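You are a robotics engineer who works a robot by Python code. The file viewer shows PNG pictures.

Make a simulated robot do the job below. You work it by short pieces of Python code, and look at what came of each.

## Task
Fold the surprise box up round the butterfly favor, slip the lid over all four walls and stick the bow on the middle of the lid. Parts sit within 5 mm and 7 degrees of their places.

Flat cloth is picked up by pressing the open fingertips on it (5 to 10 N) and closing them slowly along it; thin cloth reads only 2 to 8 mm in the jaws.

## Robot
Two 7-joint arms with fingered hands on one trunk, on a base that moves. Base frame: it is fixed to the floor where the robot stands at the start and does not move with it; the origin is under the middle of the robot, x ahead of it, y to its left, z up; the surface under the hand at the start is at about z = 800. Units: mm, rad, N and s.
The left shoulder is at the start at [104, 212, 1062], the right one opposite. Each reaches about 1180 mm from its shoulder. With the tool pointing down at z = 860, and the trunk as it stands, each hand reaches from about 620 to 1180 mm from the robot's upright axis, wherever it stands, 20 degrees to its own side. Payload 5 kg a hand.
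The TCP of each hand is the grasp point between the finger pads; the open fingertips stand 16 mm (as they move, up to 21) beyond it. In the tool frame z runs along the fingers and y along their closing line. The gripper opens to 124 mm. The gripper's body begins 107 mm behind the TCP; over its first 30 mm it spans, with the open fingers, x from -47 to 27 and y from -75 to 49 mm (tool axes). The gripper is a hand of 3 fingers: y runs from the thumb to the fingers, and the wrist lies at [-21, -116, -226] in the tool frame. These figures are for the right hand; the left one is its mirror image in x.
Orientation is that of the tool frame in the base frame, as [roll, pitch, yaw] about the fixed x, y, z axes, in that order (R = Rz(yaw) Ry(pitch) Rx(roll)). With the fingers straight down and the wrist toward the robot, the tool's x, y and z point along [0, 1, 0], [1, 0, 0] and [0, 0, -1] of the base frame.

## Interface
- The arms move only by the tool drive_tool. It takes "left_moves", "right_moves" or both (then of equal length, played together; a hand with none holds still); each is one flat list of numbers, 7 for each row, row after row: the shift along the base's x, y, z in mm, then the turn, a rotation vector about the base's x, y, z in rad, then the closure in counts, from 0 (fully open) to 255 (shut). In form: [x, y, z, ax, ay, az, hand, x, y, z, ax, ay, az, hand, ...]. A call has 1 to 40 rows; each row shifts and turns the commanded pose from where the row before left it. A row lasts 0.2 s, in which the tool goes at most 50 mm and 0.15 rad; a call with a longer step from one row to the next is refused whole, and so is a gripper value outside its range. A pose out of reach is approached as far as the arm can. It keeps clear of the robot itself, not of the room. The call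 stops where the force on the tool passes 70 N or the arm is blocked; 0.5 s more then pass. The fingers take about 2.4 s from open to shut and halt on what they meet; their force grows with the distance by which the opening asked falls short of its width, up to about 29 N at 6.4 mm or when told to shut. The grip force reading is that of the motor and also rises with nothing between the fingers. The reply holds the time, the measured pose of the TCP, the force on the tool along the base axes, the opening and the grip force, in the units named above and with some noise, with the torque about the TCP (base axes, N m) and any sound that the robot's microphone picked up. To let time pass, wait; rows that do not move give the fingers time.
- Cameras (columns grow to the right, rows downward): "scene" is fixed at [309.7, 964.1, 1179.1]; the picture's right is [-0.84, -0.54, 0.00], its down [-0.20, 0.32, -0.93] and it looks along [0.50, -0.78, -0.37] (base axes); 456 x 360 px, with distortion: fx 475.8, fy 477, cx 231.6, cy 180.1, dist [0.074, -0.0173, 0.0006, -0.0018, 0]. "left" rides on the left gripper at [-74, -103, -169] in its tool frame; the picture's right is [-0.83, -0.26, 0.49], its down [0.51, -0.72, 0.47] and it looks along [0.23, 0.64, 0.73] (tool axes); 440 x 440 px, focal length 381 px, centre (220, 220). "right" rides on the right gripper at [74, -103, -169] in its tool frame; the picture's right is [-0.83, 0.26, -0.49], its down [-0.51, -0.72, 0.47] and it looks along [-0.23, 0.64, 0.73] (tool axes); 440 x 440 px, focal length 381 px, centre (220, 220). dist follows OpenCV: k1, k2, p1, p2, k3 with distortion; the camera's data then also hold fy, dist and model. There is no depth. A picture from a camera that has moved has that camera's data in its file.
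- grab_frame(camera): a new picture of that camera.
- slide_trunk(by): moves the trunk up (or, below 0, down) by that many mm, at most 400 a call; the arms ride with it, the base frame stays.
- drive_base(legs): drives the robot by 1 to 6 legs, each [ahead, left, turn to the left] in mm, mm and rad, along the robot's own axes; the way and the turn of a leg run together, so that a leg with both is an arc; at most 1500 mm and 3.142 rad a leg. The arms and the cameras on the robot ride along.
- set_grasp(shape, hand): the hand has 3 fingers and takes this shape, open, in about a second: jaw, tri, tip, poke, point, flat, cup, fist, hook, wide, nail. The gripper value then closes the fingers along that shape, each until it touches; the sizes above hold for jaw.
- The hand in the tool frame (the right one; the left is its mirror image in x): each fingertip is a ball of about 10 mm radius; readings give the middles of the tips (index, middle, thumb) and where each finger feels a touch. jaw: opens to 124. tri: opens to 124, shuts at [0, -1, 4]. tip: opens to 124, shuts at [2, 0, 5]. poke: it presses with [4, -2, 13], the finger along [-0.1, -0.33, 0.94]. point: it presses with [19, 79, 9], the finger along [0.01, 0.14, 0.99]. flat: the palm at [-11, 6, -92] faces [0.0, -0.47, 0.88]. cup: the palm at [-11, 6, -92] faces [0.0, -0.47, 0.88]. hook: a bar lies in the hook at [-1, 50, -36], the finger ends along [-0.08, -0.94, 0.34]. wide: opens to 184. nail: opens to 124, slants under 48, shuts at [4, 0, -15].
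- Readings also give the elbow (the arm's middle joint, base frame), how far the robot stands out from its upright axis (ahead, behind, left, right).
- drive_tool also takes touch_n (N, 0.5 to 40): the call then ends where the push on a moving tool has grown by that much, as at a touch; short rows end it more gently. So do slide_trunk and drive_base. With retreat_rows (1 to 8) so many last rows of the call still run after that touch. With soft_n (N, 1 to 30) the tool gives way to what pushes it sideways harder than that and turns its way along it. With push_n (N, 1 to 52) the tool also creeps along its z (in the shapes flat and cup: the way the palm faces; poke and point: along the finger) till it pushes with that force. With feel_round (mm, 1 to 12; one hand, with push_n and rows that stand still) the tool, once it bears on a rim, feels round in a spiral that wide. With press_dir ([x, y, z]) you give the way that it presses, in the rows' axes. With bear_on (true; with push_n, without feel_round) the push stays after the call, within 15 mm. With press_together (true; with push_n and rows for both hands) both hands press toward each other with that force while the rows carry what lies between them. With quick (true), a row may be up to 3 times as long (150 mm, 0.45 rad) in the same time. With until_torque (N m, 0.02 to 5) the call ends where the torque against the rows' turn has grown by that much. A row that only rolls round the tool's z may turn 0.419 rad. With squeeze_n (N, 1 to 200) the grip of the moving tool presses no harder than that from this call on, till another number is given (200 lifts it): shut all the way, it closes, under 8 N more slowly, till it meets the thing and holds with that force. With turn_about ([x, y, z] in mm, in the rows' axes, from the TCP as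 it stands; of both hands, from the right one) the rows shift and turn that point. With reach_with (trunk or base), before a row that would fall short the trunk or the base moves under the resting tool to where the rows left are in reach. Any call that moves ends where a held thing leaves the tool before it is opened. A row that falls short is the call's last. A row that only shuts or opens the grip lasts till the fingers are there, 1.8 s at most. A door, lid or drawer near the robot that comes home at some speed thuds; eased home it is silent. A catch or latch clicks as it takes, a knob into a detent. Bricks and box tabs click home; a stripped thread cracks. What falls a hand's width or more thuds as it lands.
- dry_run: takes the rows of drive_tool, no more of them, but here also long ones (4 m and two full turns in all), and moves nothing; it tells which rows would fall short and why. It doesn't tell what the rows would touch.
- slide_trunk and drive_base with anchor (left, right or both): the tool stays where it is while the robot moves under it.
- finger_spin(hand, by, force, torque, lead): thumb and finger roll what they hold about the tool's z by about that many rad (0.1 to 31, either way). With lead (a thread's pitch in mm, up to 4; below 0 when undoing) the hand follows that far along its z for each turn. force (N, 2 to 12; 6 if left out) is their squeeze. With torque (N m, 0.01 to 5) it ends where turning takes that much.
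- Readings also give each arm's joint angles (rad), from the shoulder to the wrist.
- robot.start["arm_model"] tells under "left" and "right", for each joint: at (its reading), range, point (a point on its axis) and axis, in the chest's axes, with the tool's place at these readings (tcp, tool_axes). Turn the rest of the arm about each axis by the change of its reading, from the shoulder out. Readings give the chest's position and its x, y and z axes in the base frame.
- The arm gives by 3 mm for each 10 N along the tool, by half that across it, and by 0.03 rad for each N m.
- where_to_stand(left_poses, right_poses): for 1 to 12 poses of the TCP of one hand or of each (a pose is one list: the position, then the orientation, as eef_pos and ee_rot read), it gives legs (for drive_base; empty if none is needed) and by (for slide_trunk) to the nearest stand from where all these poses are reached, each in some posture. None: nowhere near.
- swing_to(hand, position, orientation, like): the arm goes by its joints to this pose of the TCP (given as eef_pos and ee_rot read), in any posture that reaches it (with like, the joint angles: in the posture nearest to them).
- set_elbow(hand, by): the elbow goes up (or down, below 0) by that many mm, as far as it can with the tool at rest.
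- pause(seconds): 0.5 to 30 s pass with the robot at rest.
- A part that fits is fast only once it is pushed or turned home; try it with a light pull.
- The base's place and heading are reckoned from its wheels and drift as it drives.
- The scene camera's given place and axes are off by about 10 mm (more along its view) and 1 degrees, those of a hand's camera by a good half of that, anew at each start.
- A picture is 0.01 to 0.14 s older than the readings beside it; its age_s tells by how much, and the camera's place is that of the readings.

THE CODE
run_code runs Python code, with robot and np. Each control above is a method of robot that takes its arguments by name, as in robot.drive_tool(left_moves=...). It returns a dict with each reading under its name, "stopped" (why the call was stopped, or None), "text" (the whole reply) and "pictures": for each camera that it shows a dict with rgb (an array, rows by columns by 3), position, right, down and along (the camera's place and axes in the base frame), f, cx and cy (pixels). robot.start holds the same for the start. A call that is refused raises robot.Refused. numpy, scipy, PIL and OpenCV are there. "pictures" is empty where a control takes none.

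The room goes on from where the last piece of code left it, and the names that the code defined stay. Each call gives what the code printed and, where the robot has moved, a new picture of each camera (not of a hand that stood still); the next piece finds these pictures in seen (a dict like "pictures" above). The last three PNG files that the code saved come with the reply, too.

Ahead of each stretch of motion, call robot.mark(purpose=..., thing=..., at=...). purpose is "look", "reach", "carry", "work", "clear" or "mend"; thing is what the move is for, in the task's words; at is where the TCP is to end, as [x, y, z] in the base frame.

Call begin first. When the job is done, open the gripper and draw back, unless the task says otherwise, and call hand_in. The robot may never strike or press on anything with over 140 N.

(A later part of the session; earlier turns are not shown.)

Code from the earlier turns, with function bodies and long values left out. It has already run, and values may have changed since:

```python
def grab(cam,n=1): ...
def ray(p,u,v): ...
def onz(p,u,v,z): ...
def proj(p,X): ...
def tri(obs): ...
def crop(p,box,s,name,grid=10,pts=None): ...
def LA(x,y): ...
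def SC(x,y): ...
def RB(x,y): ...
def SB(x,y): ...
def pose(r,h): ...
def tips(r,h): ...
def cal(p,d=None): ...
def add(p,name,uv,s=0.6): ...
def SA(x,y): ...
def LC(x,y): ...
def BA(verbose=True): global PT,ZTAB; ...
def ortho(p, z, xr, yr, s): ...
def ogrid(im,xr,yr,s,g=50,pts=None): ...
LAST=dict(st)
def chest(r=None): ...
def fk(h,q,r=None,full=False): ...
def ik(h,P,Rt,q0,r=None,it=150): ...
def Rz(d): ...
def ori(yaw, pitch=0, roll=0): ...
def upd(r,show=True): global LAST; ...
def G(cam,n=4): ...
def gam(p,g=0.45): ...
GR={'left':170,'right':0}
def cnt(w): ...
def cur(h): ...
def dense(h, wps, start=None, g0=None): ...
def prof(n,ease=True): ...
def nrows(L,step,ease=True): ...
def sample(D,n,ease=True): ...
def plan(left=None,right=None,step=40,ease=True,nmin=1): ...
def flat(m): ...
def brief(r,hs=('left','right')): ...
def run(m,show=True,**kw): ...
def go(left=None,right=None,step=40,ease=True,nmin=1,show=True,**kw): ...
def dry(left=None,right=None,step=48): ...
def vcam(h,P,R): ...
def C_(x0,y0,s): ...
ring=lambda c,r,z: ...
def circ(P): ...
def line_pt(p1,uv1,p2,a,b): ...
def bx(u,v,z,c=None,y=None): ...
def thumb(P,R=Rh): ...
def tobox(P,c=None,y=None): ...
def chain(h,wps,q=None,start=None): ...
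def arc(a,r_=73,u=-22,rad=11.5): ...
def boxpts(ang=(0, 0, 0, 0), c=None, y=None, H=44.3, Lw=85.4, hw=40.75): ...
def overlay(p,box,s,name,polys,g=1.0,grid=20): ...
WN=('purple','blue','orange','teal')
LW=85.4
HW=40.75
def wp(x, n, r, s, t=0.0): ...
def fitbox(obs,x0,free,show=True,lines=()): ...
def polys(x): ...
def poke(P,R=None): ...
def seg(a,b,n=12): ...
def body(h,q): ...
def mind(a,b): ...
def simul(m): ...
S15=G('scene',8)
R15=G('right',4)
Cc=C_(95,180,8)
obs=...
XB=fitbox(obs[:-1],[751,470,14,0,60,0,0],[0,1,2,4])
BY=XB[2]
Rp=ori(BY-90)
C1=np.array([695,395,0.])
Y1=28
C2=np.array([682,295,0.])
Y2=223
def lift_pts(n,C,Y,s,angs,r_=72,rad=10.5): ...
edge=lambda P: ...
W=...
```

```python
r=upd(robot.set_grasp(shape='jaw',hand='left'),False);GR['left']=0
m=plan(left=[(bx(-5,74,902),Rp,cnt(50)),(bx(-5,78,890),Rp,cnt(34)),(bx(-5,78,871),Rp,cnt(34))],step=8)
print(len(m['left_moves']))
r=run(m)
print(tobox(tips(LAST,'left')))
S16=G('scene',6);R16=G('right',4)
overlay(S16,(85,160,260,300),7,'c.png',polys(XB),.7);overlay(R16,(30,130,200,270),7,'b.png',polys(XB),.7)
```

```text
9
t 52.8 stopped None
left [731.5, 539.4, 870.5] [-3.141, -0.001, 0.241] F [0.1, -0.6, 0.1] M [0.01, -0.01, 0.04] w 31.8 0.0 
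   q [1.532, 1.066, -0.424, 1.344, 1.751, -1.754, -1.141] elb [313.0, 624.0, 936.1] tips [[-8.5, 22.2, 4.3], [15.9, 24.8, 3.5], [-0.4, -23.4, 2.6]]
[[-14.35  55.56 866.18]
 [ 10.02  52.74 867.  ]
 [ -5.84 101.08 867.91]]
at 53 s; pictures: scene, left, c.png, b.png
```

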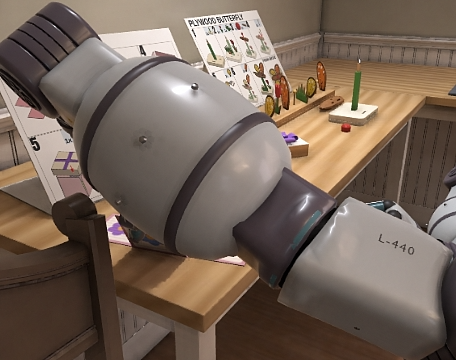

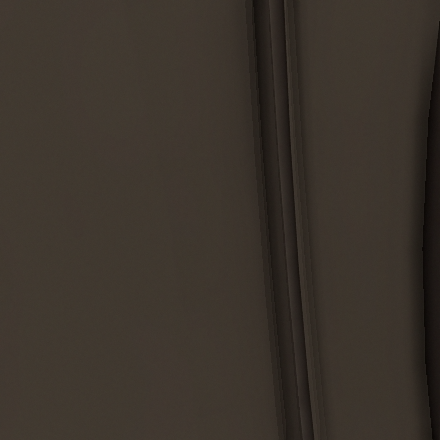

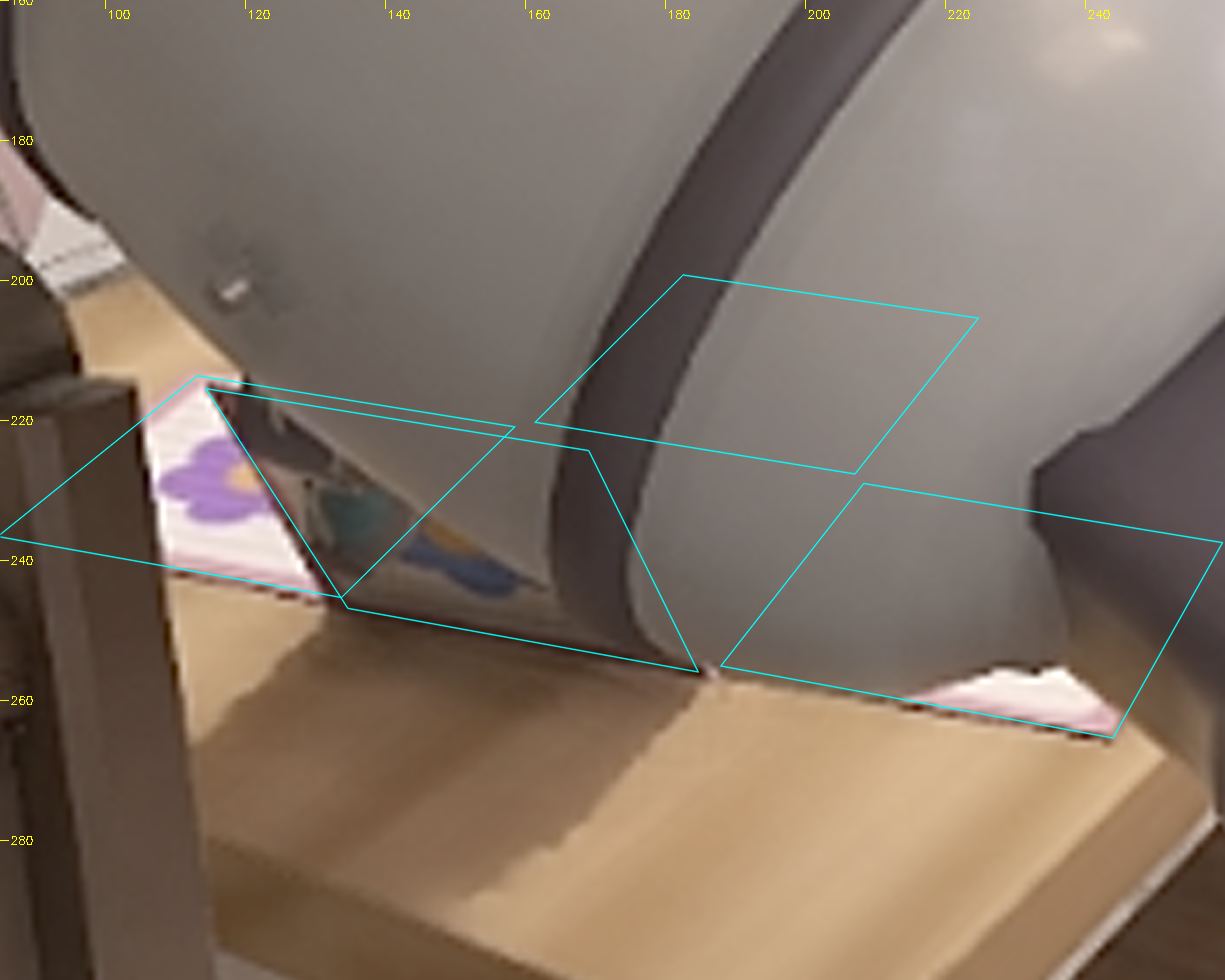

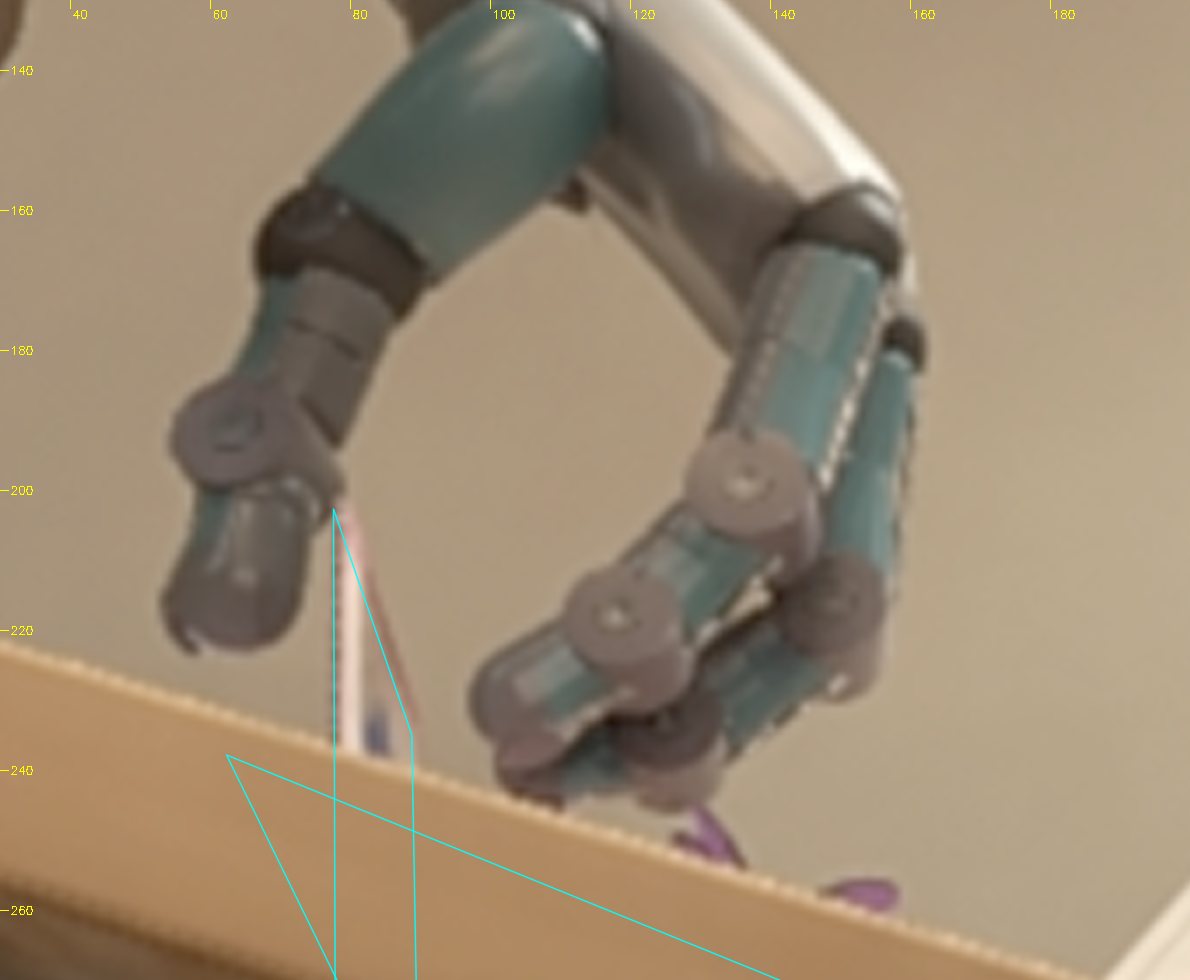

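```python
m=plan(left=[(bx(-5,66,870.5),Rp,cnt(24)),(bx(-5,52,874),Rp,cnt(14)),(bx(-5,36,877.5),Rp,cnt(7))],step=5.5)
m['left_moves']=np.r_[m['left_moves'],[[0,0,0,0,0,0,255]]*4]
r=run(m,squeeze_n=6)
print(tobox(tips(LAST,'left')))
S17=G('scene',6);R17=G('right',4);L17=G('left',3)
x=XB.copy();x[:2]=bx(0,-10,0)[:2];x[4]=88
overlay(S17,(85,160,260,300),7,'c.png',polys(x),.7);overlay(R17,(50,130,220,290),7,'b.png',polys(x),.7)
```

```text
t 56.5 stopped None
left [742.9, 500.8, 878.9] [-3.141, -0.004, 0.249] F [-0.06, 0.14, 0.55] M [-0.02, -0.03, 0.0] w 0.1 6.1 
   q [1.546, 1.033, -0.431, 1.4, 1.733, -1.737, -1.058] elb [324.2, 615.5, 926.4] tips [[-8.3, 9.1, 4.9], [15.4, 8.1, 5.0], [0.4, -10.4, 4.0]]
  >> left_touch: [[-9.3, 0.8, 6.2], [15.8, 0.7, 7.3], [-0.7, -2.4, 2.2]]
[[-12.45  28.37 873.96]
 [ 11.25  29.35 873.96]
 [ -3.73  47.86 874.91]]
at 57 s; pictures: scene, left, c.png, b.png
```

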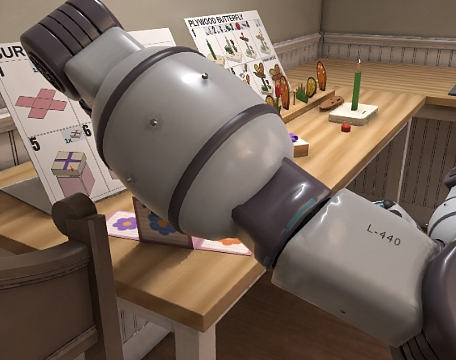

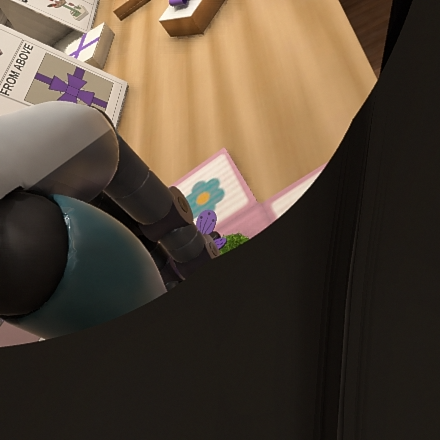

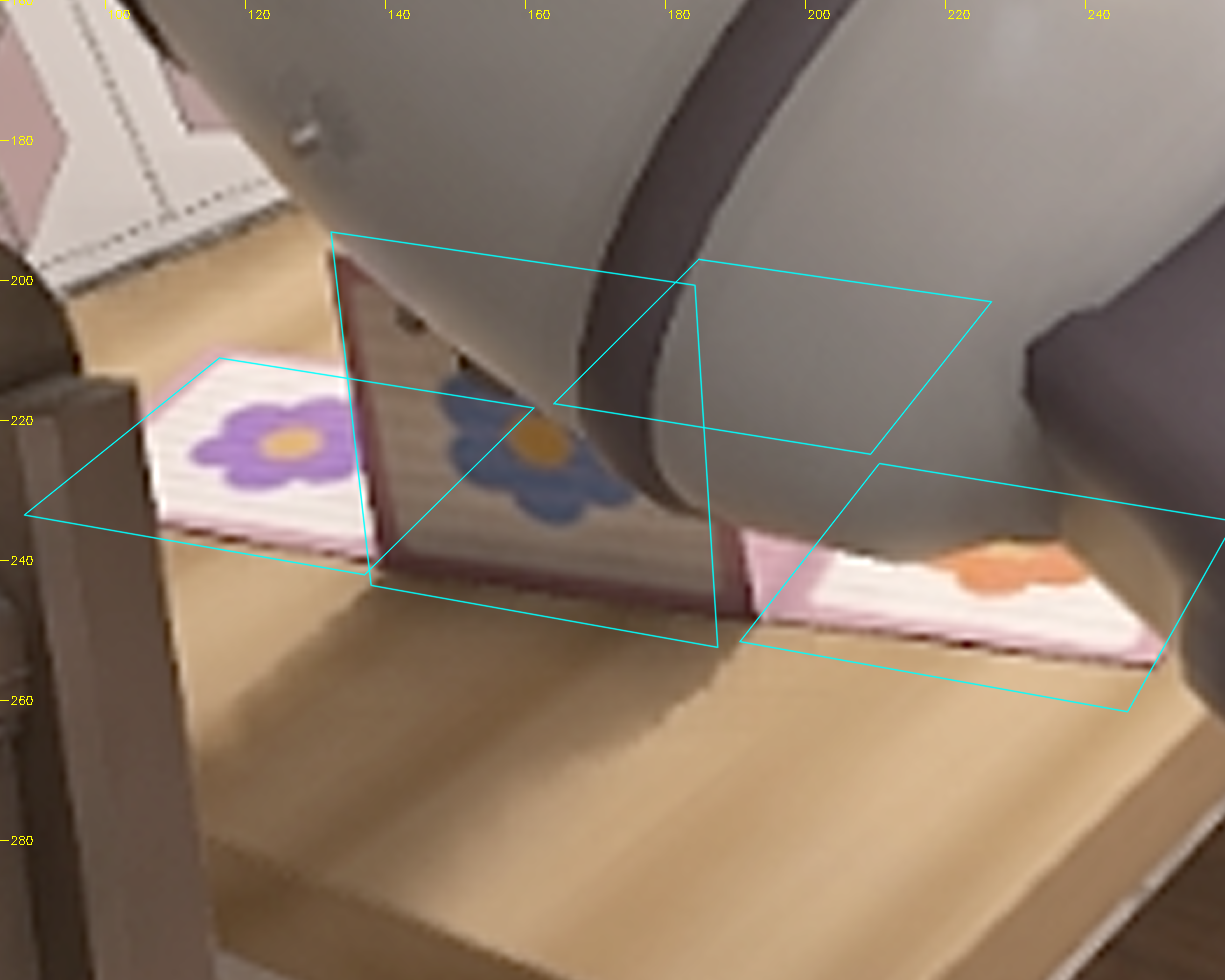

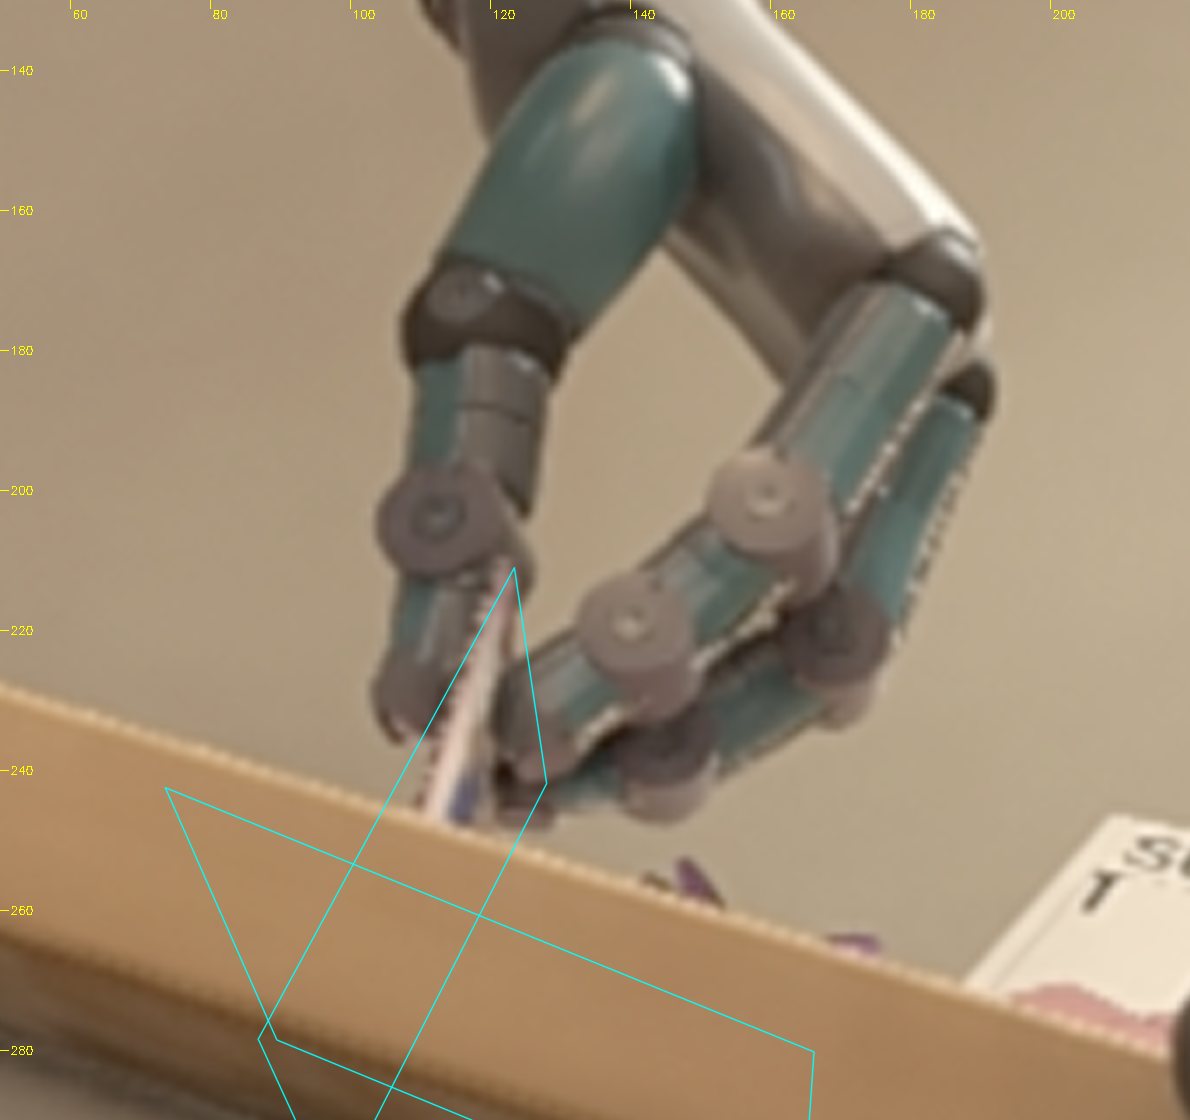

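```python
Cc=C_(85,160,7);B=C_(50,130,7)
crop(L17,(150,130,340,280),7,'a.png',10)
obs=[(S17,Cc(326,247),'blue',LW,-HW),(S17,Cc(756,616),'blue',0,HW),(S17,Cc(541,442),'blue',43,0,-.7),(S17,Cc(291,442),'purple',43,0,.7),(S17,Cc(1160,662),'orange',LW,-HW,.7),(S17,Cc(218,346),'purple',LW,-HW,.7),(R17,B(502,558),'blue',LW,HW),(L17,(203.5,198.5),'teal',43,0,.7),(L17,(224,148.5),'teal',LW,-HW,.7)]
XB=fitbox(obs,[758,445,16,0,80,0,0],[0,1,2,4])
p,R=cur('left');print(tobox(p,XB,XB[2]))
overlay(L17,(150,130,340,280),7,'a.png',polys(XB)+[np.array([bx(0,0,801,XB,XB[2]),bx(0,0,847,XB,XB[2])])],.8)
```

```text
fit [762.56 445.24  18.03   0.    77.85   0.     0.     0.     0.     0.  ] res [ 0.4  1.  -0.8 -0.2  0.3 -0.4  0.5  0.4  0.1 -0.3 -0.8  0.3 -0.1  1.1
 -0.3  0.5  0.7 -0.7]
[ -1.5   58.91 878.9 ]
at 57 s; pictures: a.png
```

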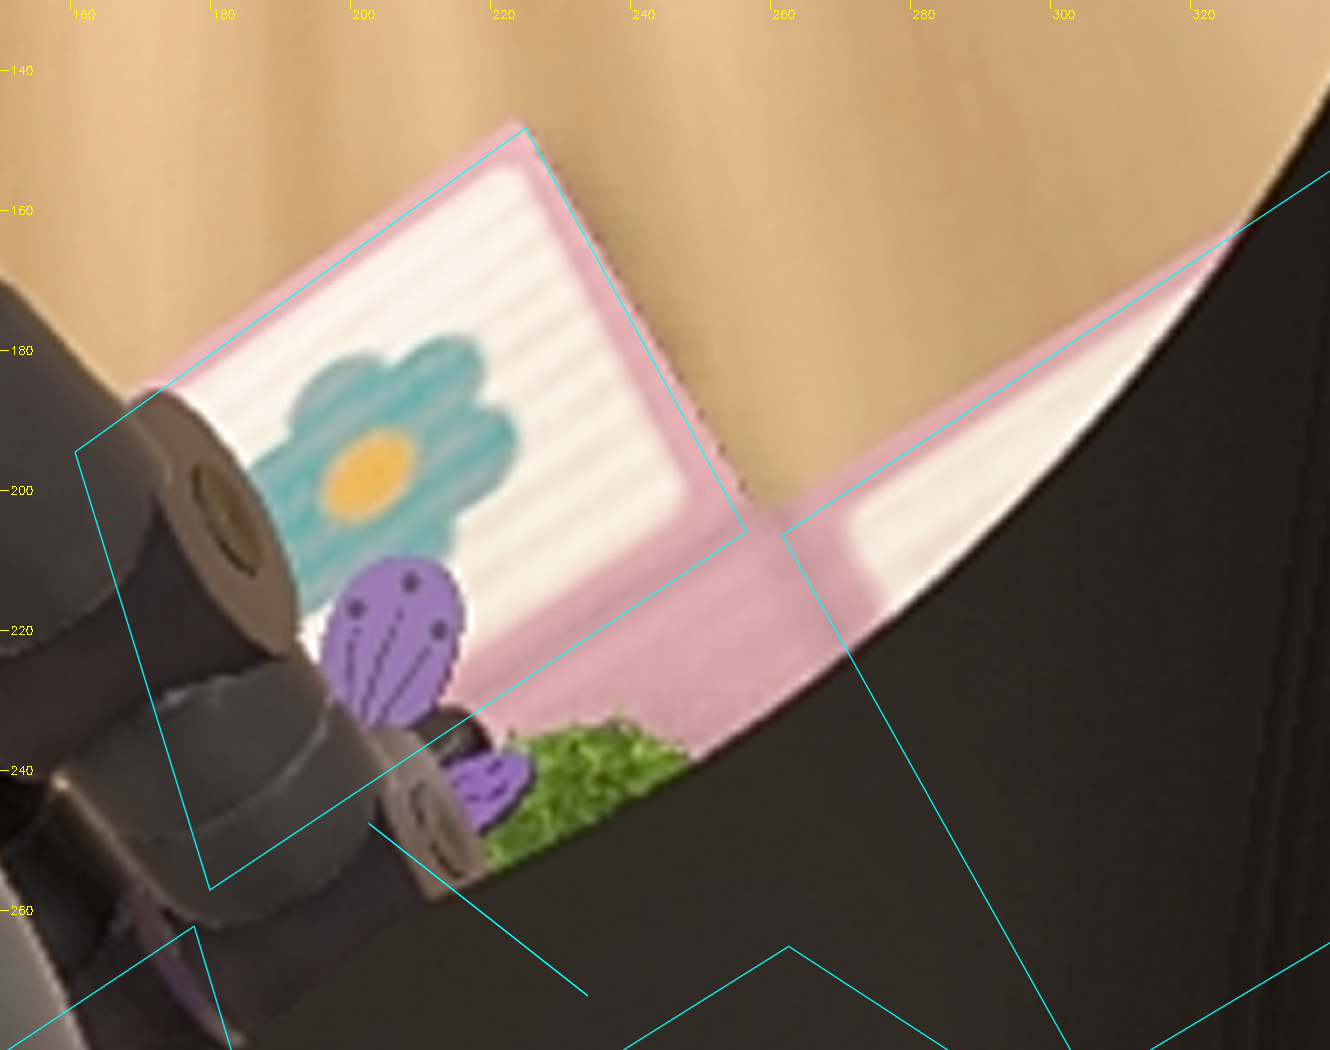

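```python
def handle(C,Y,z,off=(-1.5,57),dy=93.7,pit=0): return (bx(off[0],off[1],z,np.array(C,float),Y),ori(Y-dy,pit))
C1=np.array([692,395,0.]);Y1=28
W=[handle(C1,Y1,880.5)]
robot.mark(purpose='carry',thing='surprise box',at=[float(v) for v in W[-1][0]])
r=go(left=W,step=13)
S18=G('scene',6);R18=G('right',4);L18=G('left',3)
x=np.r_[C1[:2],Y1,0,80,0,0]
overlay(S18,(150,150,340,290),7,'c.png',polys(x),.7);overlay(R18,(50,150,300,350),5,'b.png',polys(x),.7);overlay(L18,(140,100,440,440),3.6,'a.png',polys(x),.8)
```

```text
t 59.0 stopped None
left [664.8, 443.1, 879.7] [3.141, 0.003, 0.432] F [0.3, 0.7, -0.3] M [0.02, -0.01, 0.03] w 0.1 6.5 
   q [1.292, 1.229, -0.328, 1.78, 1.813, -1.484, -0.74] elb [232.5, 660.5, 949.6] tips [[-7.9, 8.8, 4.6], [15.9, 7.3, 4.9], [0.4, -10.3, 3.8]]
  >> left_touch: [[-8.4, 0.6, 4.9], [14.5, -1.1, 5.9], [1.0, -1.8, 1.8]]
at 59 s; pictures: scene, left, c.png, b.png, a.png
```

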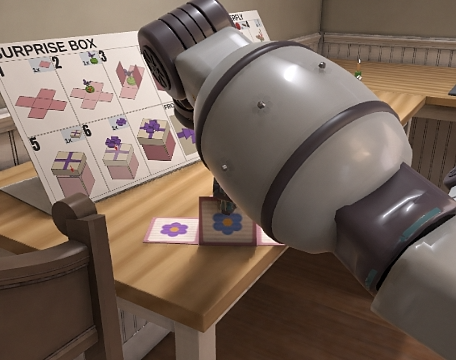

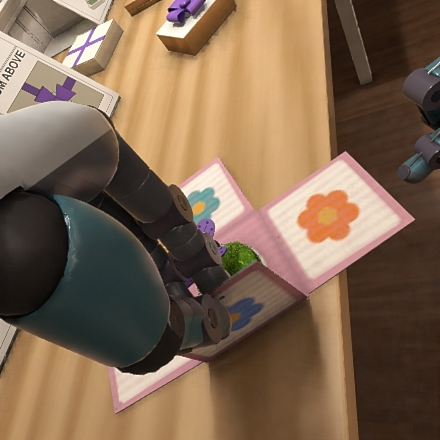

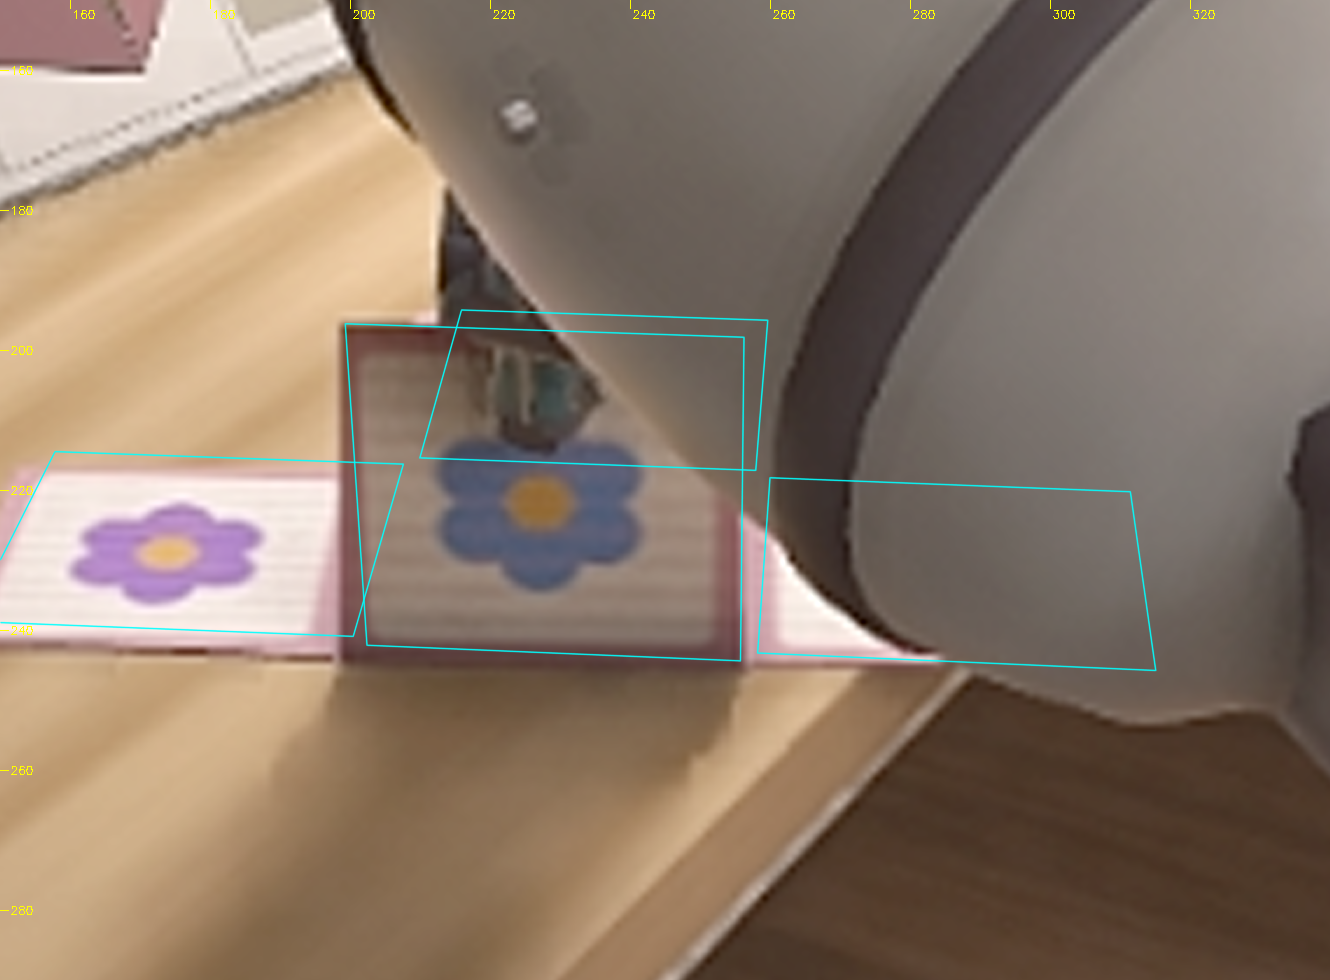

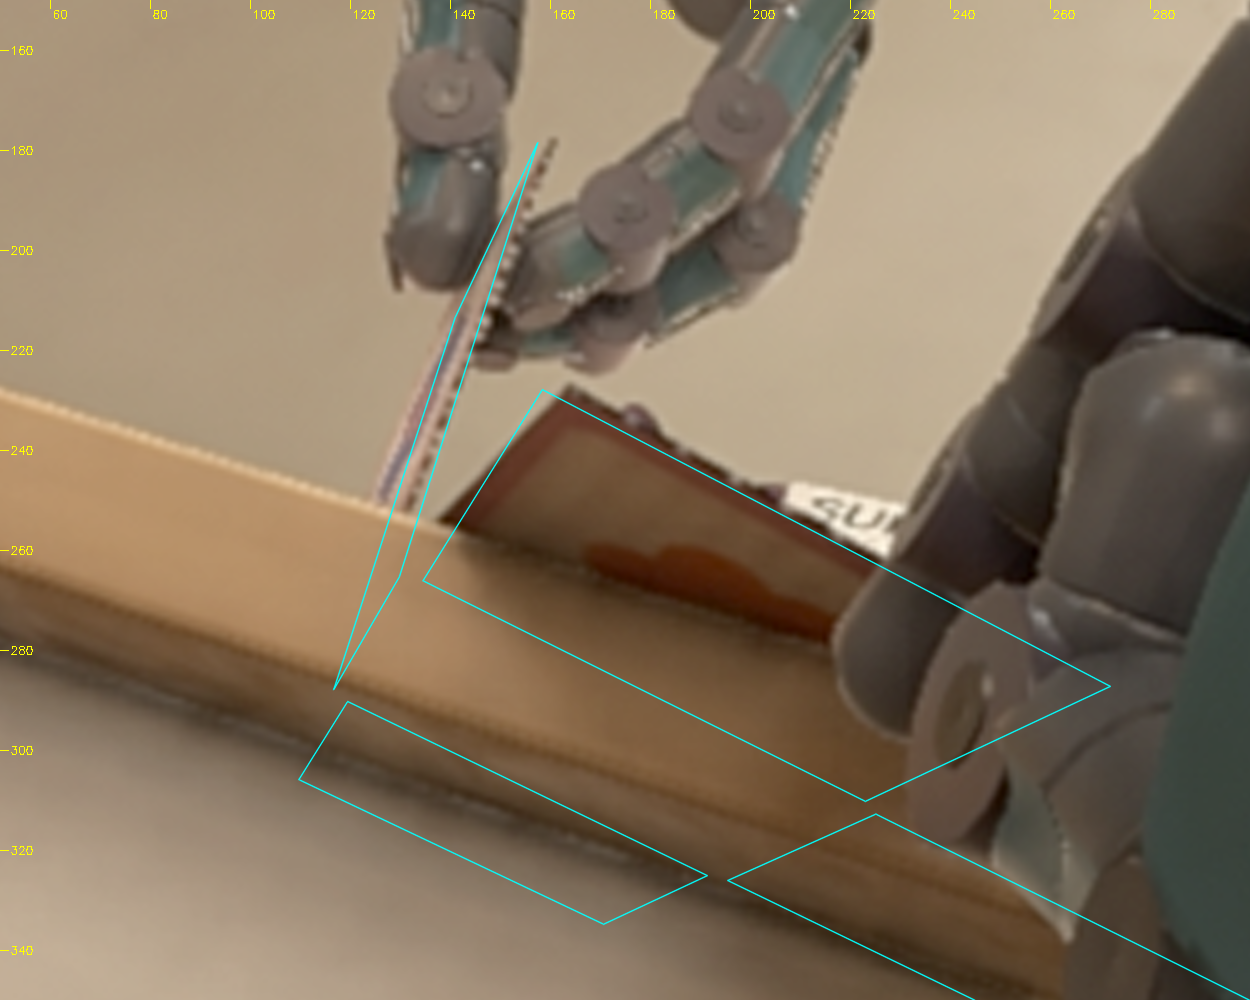

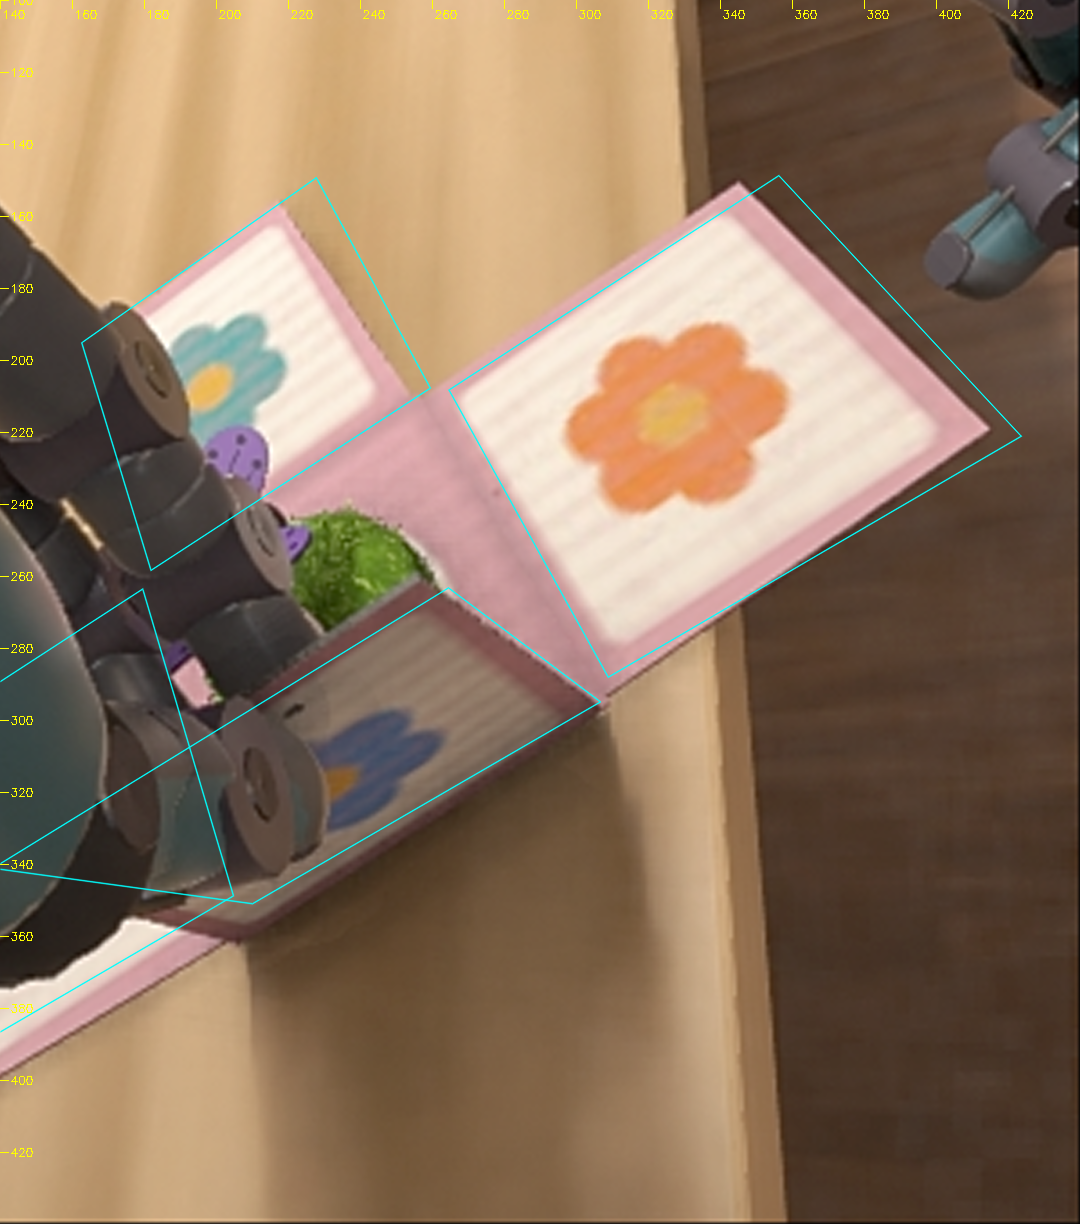

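```python
A=C_(140,100,3.6);Cc=C_(150,150,7);B=C_(50,150,5)
obs=[(L18,A(740,181),'orange',LW,HW,.7),(L18,A(991,428),'orange',LW,-HW,.7),(L18,A(672,414),'orange',43,0,.7),(L18,A(278,203),'teal',LW,-HW,.7),(L18,A(208,387),'teal',43,0,.7),(L18,A(421,580),'blue',LW,HW),(L18,A(243,940),'blue',0,-HW),
(S18,Cc(341,323),'blue',LW,-HW),(S18,Cc(540,503),'blue',43,0,-.7),(S18,Cc(167,553),'purple',43,0,.7),(R18,B(553,140),'blue',LW,HW),(R18,B(570,385),'orange',LW,-HW)]
XB=fitbox(obs,x,[0,1,2,4]);XB2=fitbox(obs,XB,[0,1,2,4,7,8,9])
p,R=cur('left');print(tobox(p,XB,XB[2]),tobox(tips(LAST,'left'),XB,XB[2]))
print('edge',onz(cal(L18),*A(745,1220),800),onz(cal(L18),*A(680,5),800))
P=lift_pts('orange',XB,XB[2],0,(0,50,100),74);print(P,edge(P[0]),tips(LAST,'right'),proj(cal(L18),tips(LAST,'right')[0]),A(975,252))
```

```text
fit [695.03 400.16  31.09   0.    82.53   0.     0.     0.     0.     0.  ] res [-0.5  0.5 -0.1  0.   0.2  0.5  0.4  0.2  0.2  0.7  1.3 -0.6  1.6 -1.8
 -1.1  0.1 -0.6 -0.7 -0.1 -0.2 -0.6  2.6 -1.   5.6]
fit [694.27 401.31  31.14   0.    82.22   0.     0.     0.3    0.29   1.99] res [-0.4 -0.5  0.8 -0.9  0.3  0.   0.1  0.  -0.2  0.9 -0.2 -0.1  0.8 -0.6
 -1.4 -0.8 -0.7 -1.6 -0.2 -0.6 -0.9  0.  -0.9  0.8]
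[ -3.71  52.39 879.7 ] [[-12.55  44.51 875.13]
 [ 11.27  43.37 874.76]
 [ -2.18  62.58 875.89]]
edge [611.72 498.42 800.  ] [617.18 237.05 800.  ]
[array([593.73, 339.06, 790.2 ]), array([609.48, 348.56, 850.64]), array([659.24, 378.57, 875.4 ])] 19.893416811078737 [[557.73 313.59 779.04]
 [515.73 267.02 784.21]
 [508.88 288.31 782.6 ]] [[417.22 169.6 ]] (410.8333333333333, 170.0)
at 59 s; pictures: none, as the robot has not moved
```

```python
PK=np.array([4.,1.5,7.])
def lift_path(n,X,s,hd,aend=100,pit=80,r_=74):
    angs=[8,20,35,50,65,80,aend];P=lift_pts(n,X,X[2],s,[0]+angs,r_);R_=ori(hd,pit)
    out=Rz(X[2]+90*WN.index(n))@np.array([1,0,0.])
    return [poke(P[0]+out*9+[0,0,-10],R_),poke(P[0]+[0,0,-4],R_)]+[poke(p_,R_) for p_ in P[1:]]
W=lift_path('orange',XB,-2,33)
robot.mark(purpose='work',thing='surprise box wall',at=[float(v) for v in W[-1][0]])
r=go(right=W,step=11)
brief(r,['left'])
S19=G('scene',6);R19=G('right',4);L19=G('left',3)
x=XB.copy();x[5]=100
overlay(L19,(140,130,440,400),4,'a.png',polys(x),.8);overlay(R19,(50,150,350,440),4,'b.png',polys(x),.7)
```

```text
t 63.3 stopped None
right [654.1, 372.2, 874.6] [1.745, -0.002, 2.146] F [-0.4, -0.4, 0.6] M [0.0, 0.02, -0.01] w 0.2 0.0 
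   q [1.517, 0.087, -1.504, 1.817, -1.143, -1.065, 1.662] elb [470.2, -215.5, 755.2] tips [[4.0, 2.0, 4.0], [-12.3, -3.8, -56.5], [9.3, -4.3, -50.5]]
  >> left_touch: [[-9.2, 1.6, 5.3], [13.8, -0.9, 5.8], [1.3, -1.9, 1.8]]
  >> right_touch: [[8.0, 7.3, 14.6], -, -]
t 63.3 stopped None
left [664.7, 443.1, 879.7] [3.141, 0.003, 0.432] F [1.0, 0.2, 0.0] M [0.0, 0.01, 0.03] w 0.1 6.0 
   q [1.292, 1.229, -0.328, 1.778, 1.813, -1.484, -0.74] elb [232.5, 660.5, 949.6] tips [[-8.7, 9.4, 4.5], [14.7, 7.5, 4.0], [0.4, -10.3, 3.8]]
  >> left_touch: [[-9.2, 1.6, 5.3], [13.8, -0.9, 5.8], [1.3, -1.9, 1.8]]
  >> right_touch: [[8.0, 7.3, 14.6], -, -]
at 63 s; pictures: scene, right, a.png, b.png
```

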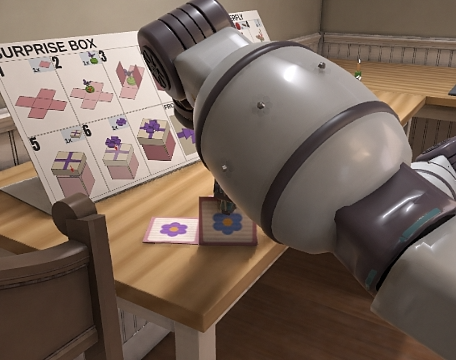

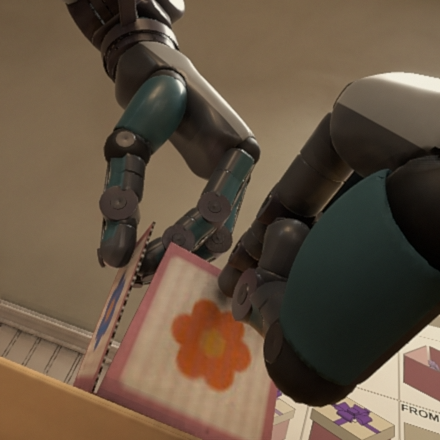

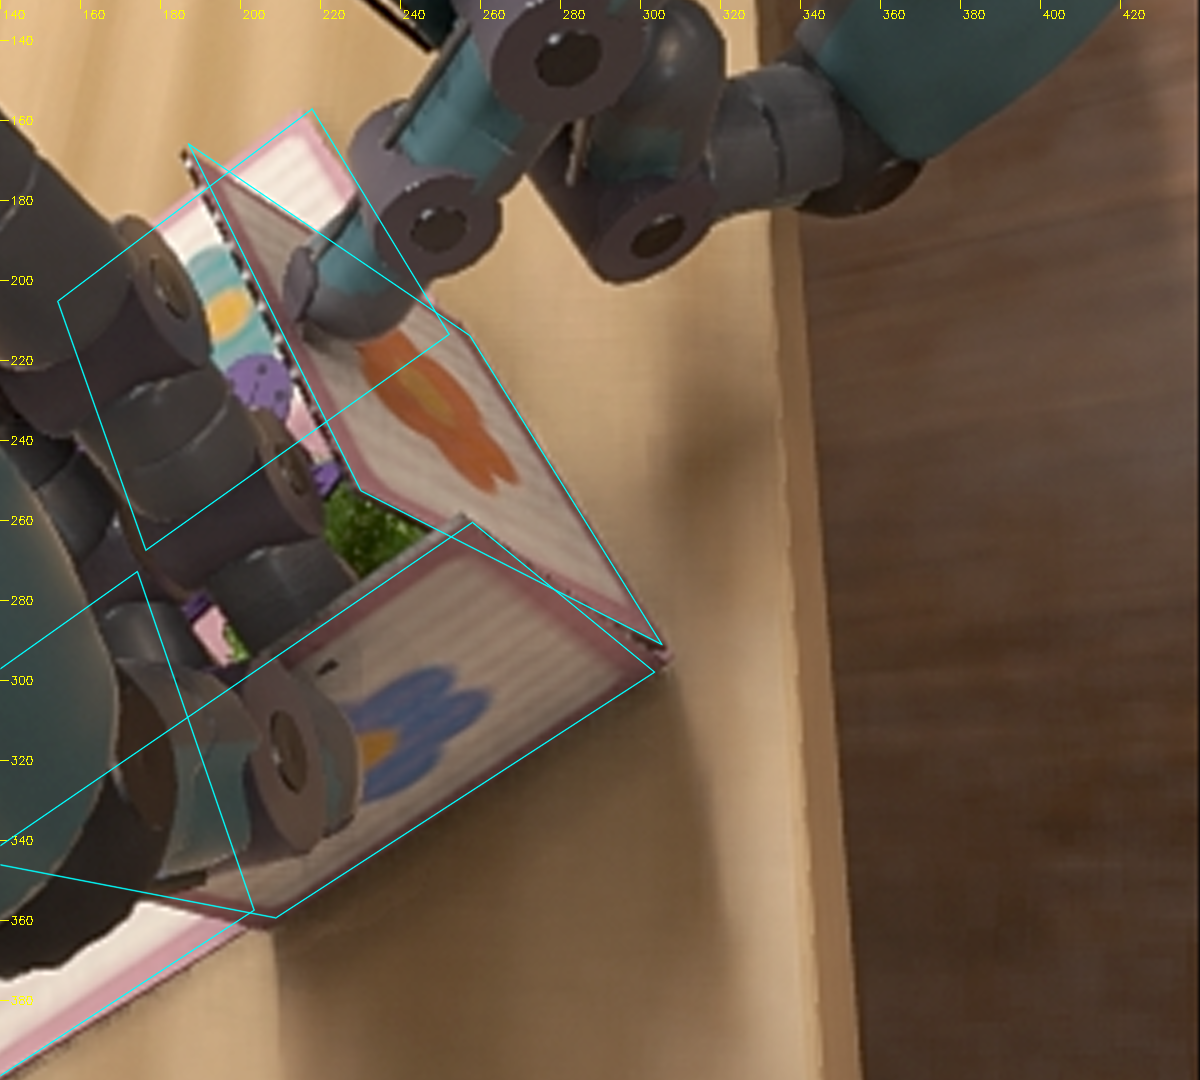

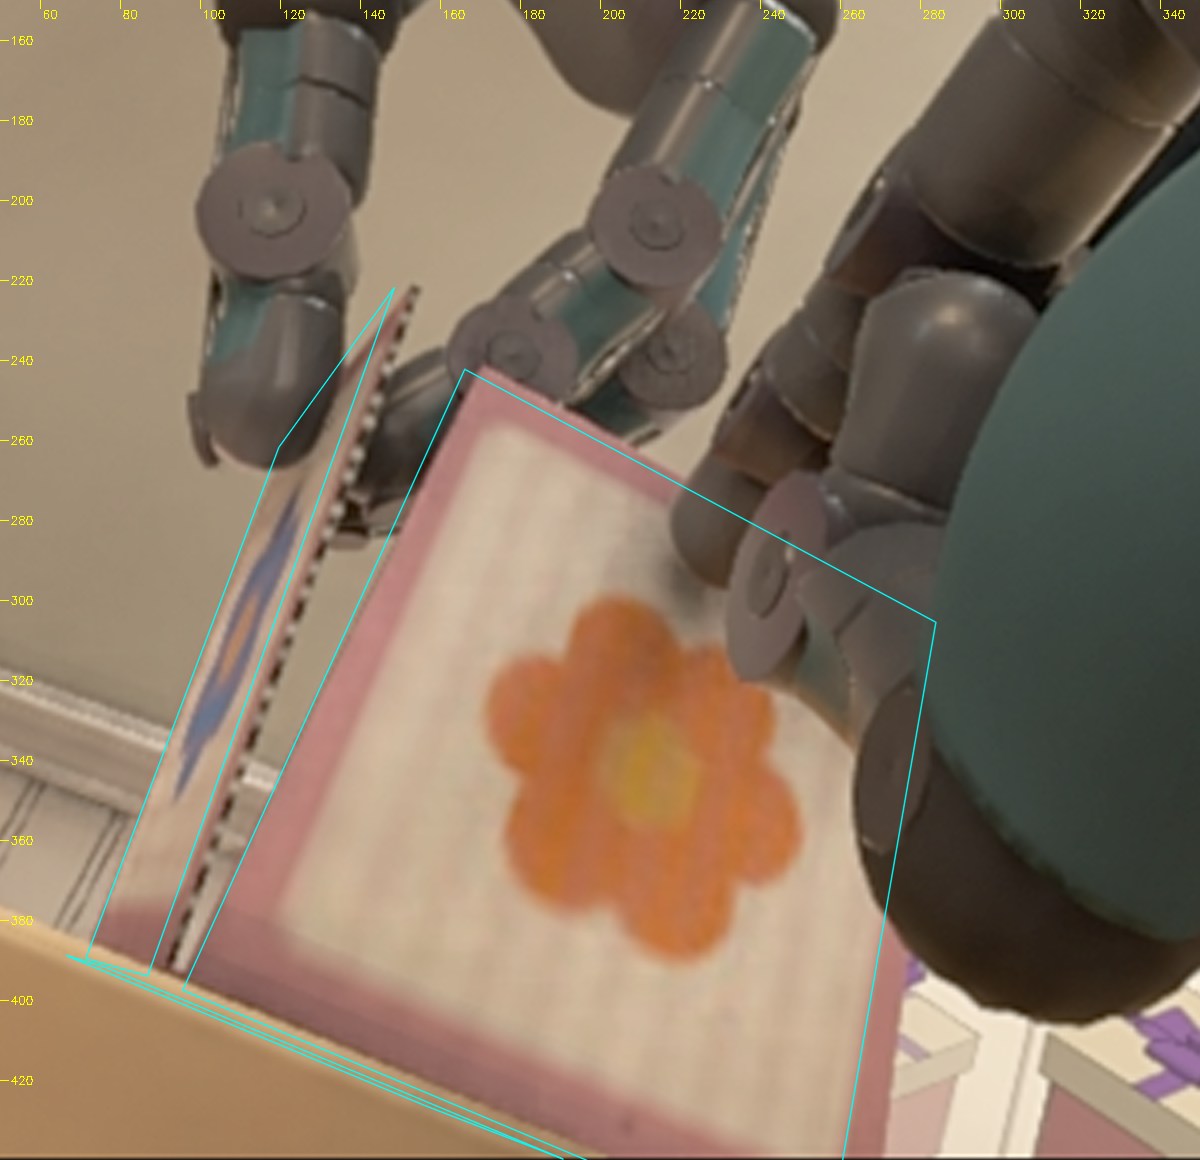

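```python
r=upd(robot.pause(seconds=6),False)
C2=np.array([682,295,0.]);Y2=223
out=Rz(XB[2]+180)@np.array([1,0,0.]);t0=tips(LAST,'right')[0]
W=[poke(t0+out*25+[0,0,-2],ori(33,80)),poke(t0+out*65+[0,0,-12],ori(29,80)),poke([555,345,825],ori(18,80)),poke([540,352,781],ori(12,80))]
robot.mark(purpose='clear',thing='surprise box wall',at=[float(v) for v in W[-1][0]])
r=go(right=W,step=20)
S20=G('scene',6);R20=G('right',4);L20=G('left',3)
x=XB.copy();x[5]=70
overlay(L20,(140,130,440,400),4,'a.png',polys(x),.8)
```

```text
t 72.1 stopped None
right [533.2, 345.0, 781.3] [1.741, -0.002, 1.782] F [0.5, 1.5, 0.2] M [-0.01, 0.0, 0.01] w 0.2 0.1 
   q [1.234, -0.028, -1.639, 1.778, -1.445, -1.477, 1.442] elb [365.1, -160.7, 666.0] tips [[4.1, 0.7, 4.1], [-12.3, -3.8, -56.5], [9.3, -4.3, -50.5]]
  >> left_touch: [[-8.9, 1.2, 5.5], [13.7, -0.8, 5.7], [0.7, -0.7, 1.8]]
at 72 s; pictures: scene, right, a.png
```

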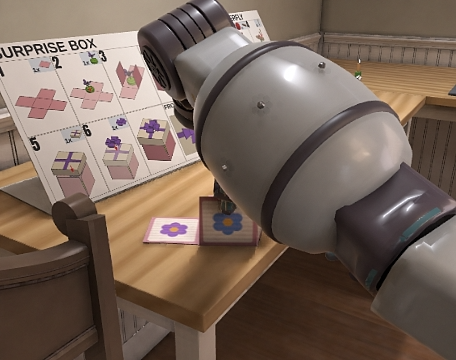

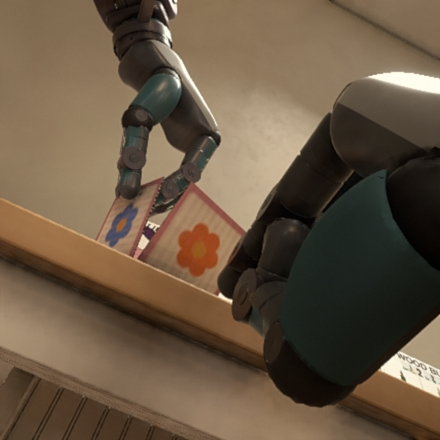

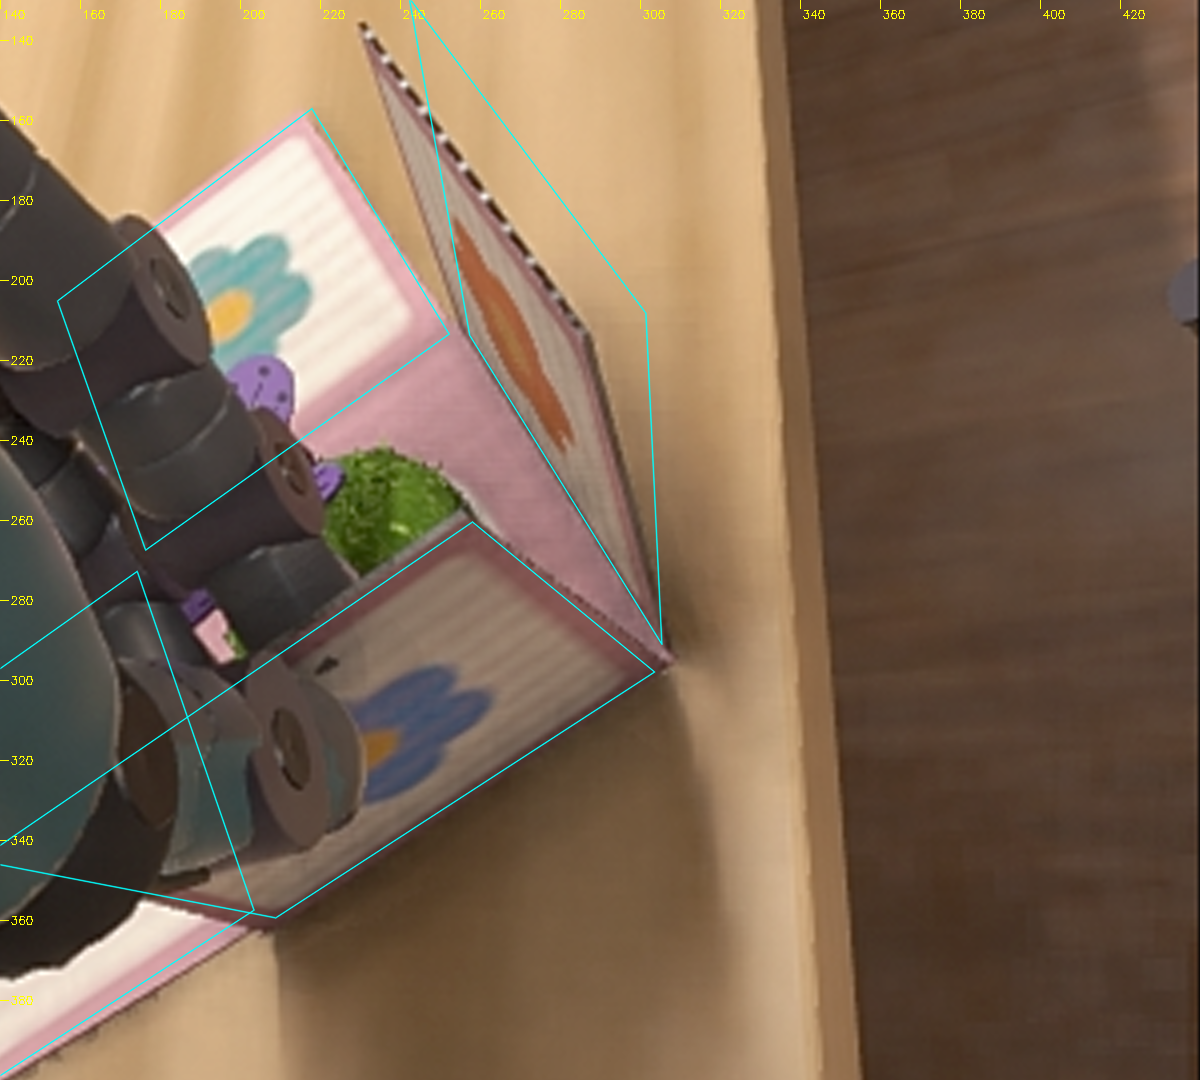

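```python
C1=np.r_[XB[:2],0];Y1=XB[2]
fs=np.linspace(0,1,13)[1:]
W=[handle(C1+(C2-C1)*f+[10*np.sin(np.pi*f),0,0],Y1+(Y2-Y1)*f,879.7+4*min(1,f*8)*(1 if f<.95 else .4),off=(-3.7,52.4),dy=96.3) for f in fs]
m=plan(left=W,step=32);simul(m);print(robot.dry_run(**flat(m))['text'])
```

```text
rows 38 chair [103, 111, 123, 137, 151, 165, 181, 196, 212, 224, 229, 234, 238, 242, 243, 241, 237, 230, 226, 222, 219, 220, 222, 215, 221, 228, 235, 242, 249, 255, 261, 259, 264, 267, 315, 343, 344, 344]
arms [209, 208, 206, 203, 198, 193, 187, 182, 178, 173, 170, 167, 165, 154, 142, 131, 120, 108, 119, 130, 142, 155, 168, 168, 180, 191, 201, 211, 218, 219, 220, 221, 222, 222, 223, 222, 222, 222]
table L 133 R [126, 126, 126, 126, 126, 126, 126, 126, 126, 126, 126, 126, 126, 126, 126, 126, 126, 126, 126, 126, 126, 126, 126, 126, 126, 126, 126, 126, 126, 126, 126, 126, 126, 126, 126, 126, 126, 126]
every row is in reach
left fingertips at the last pose, as now bent (base frame): [[721.0, 272.0, 876.0], [703.0, 256.0, 876.0], [726.0, 252.0, 878.0]]
at 72 s; pictures: scene
```

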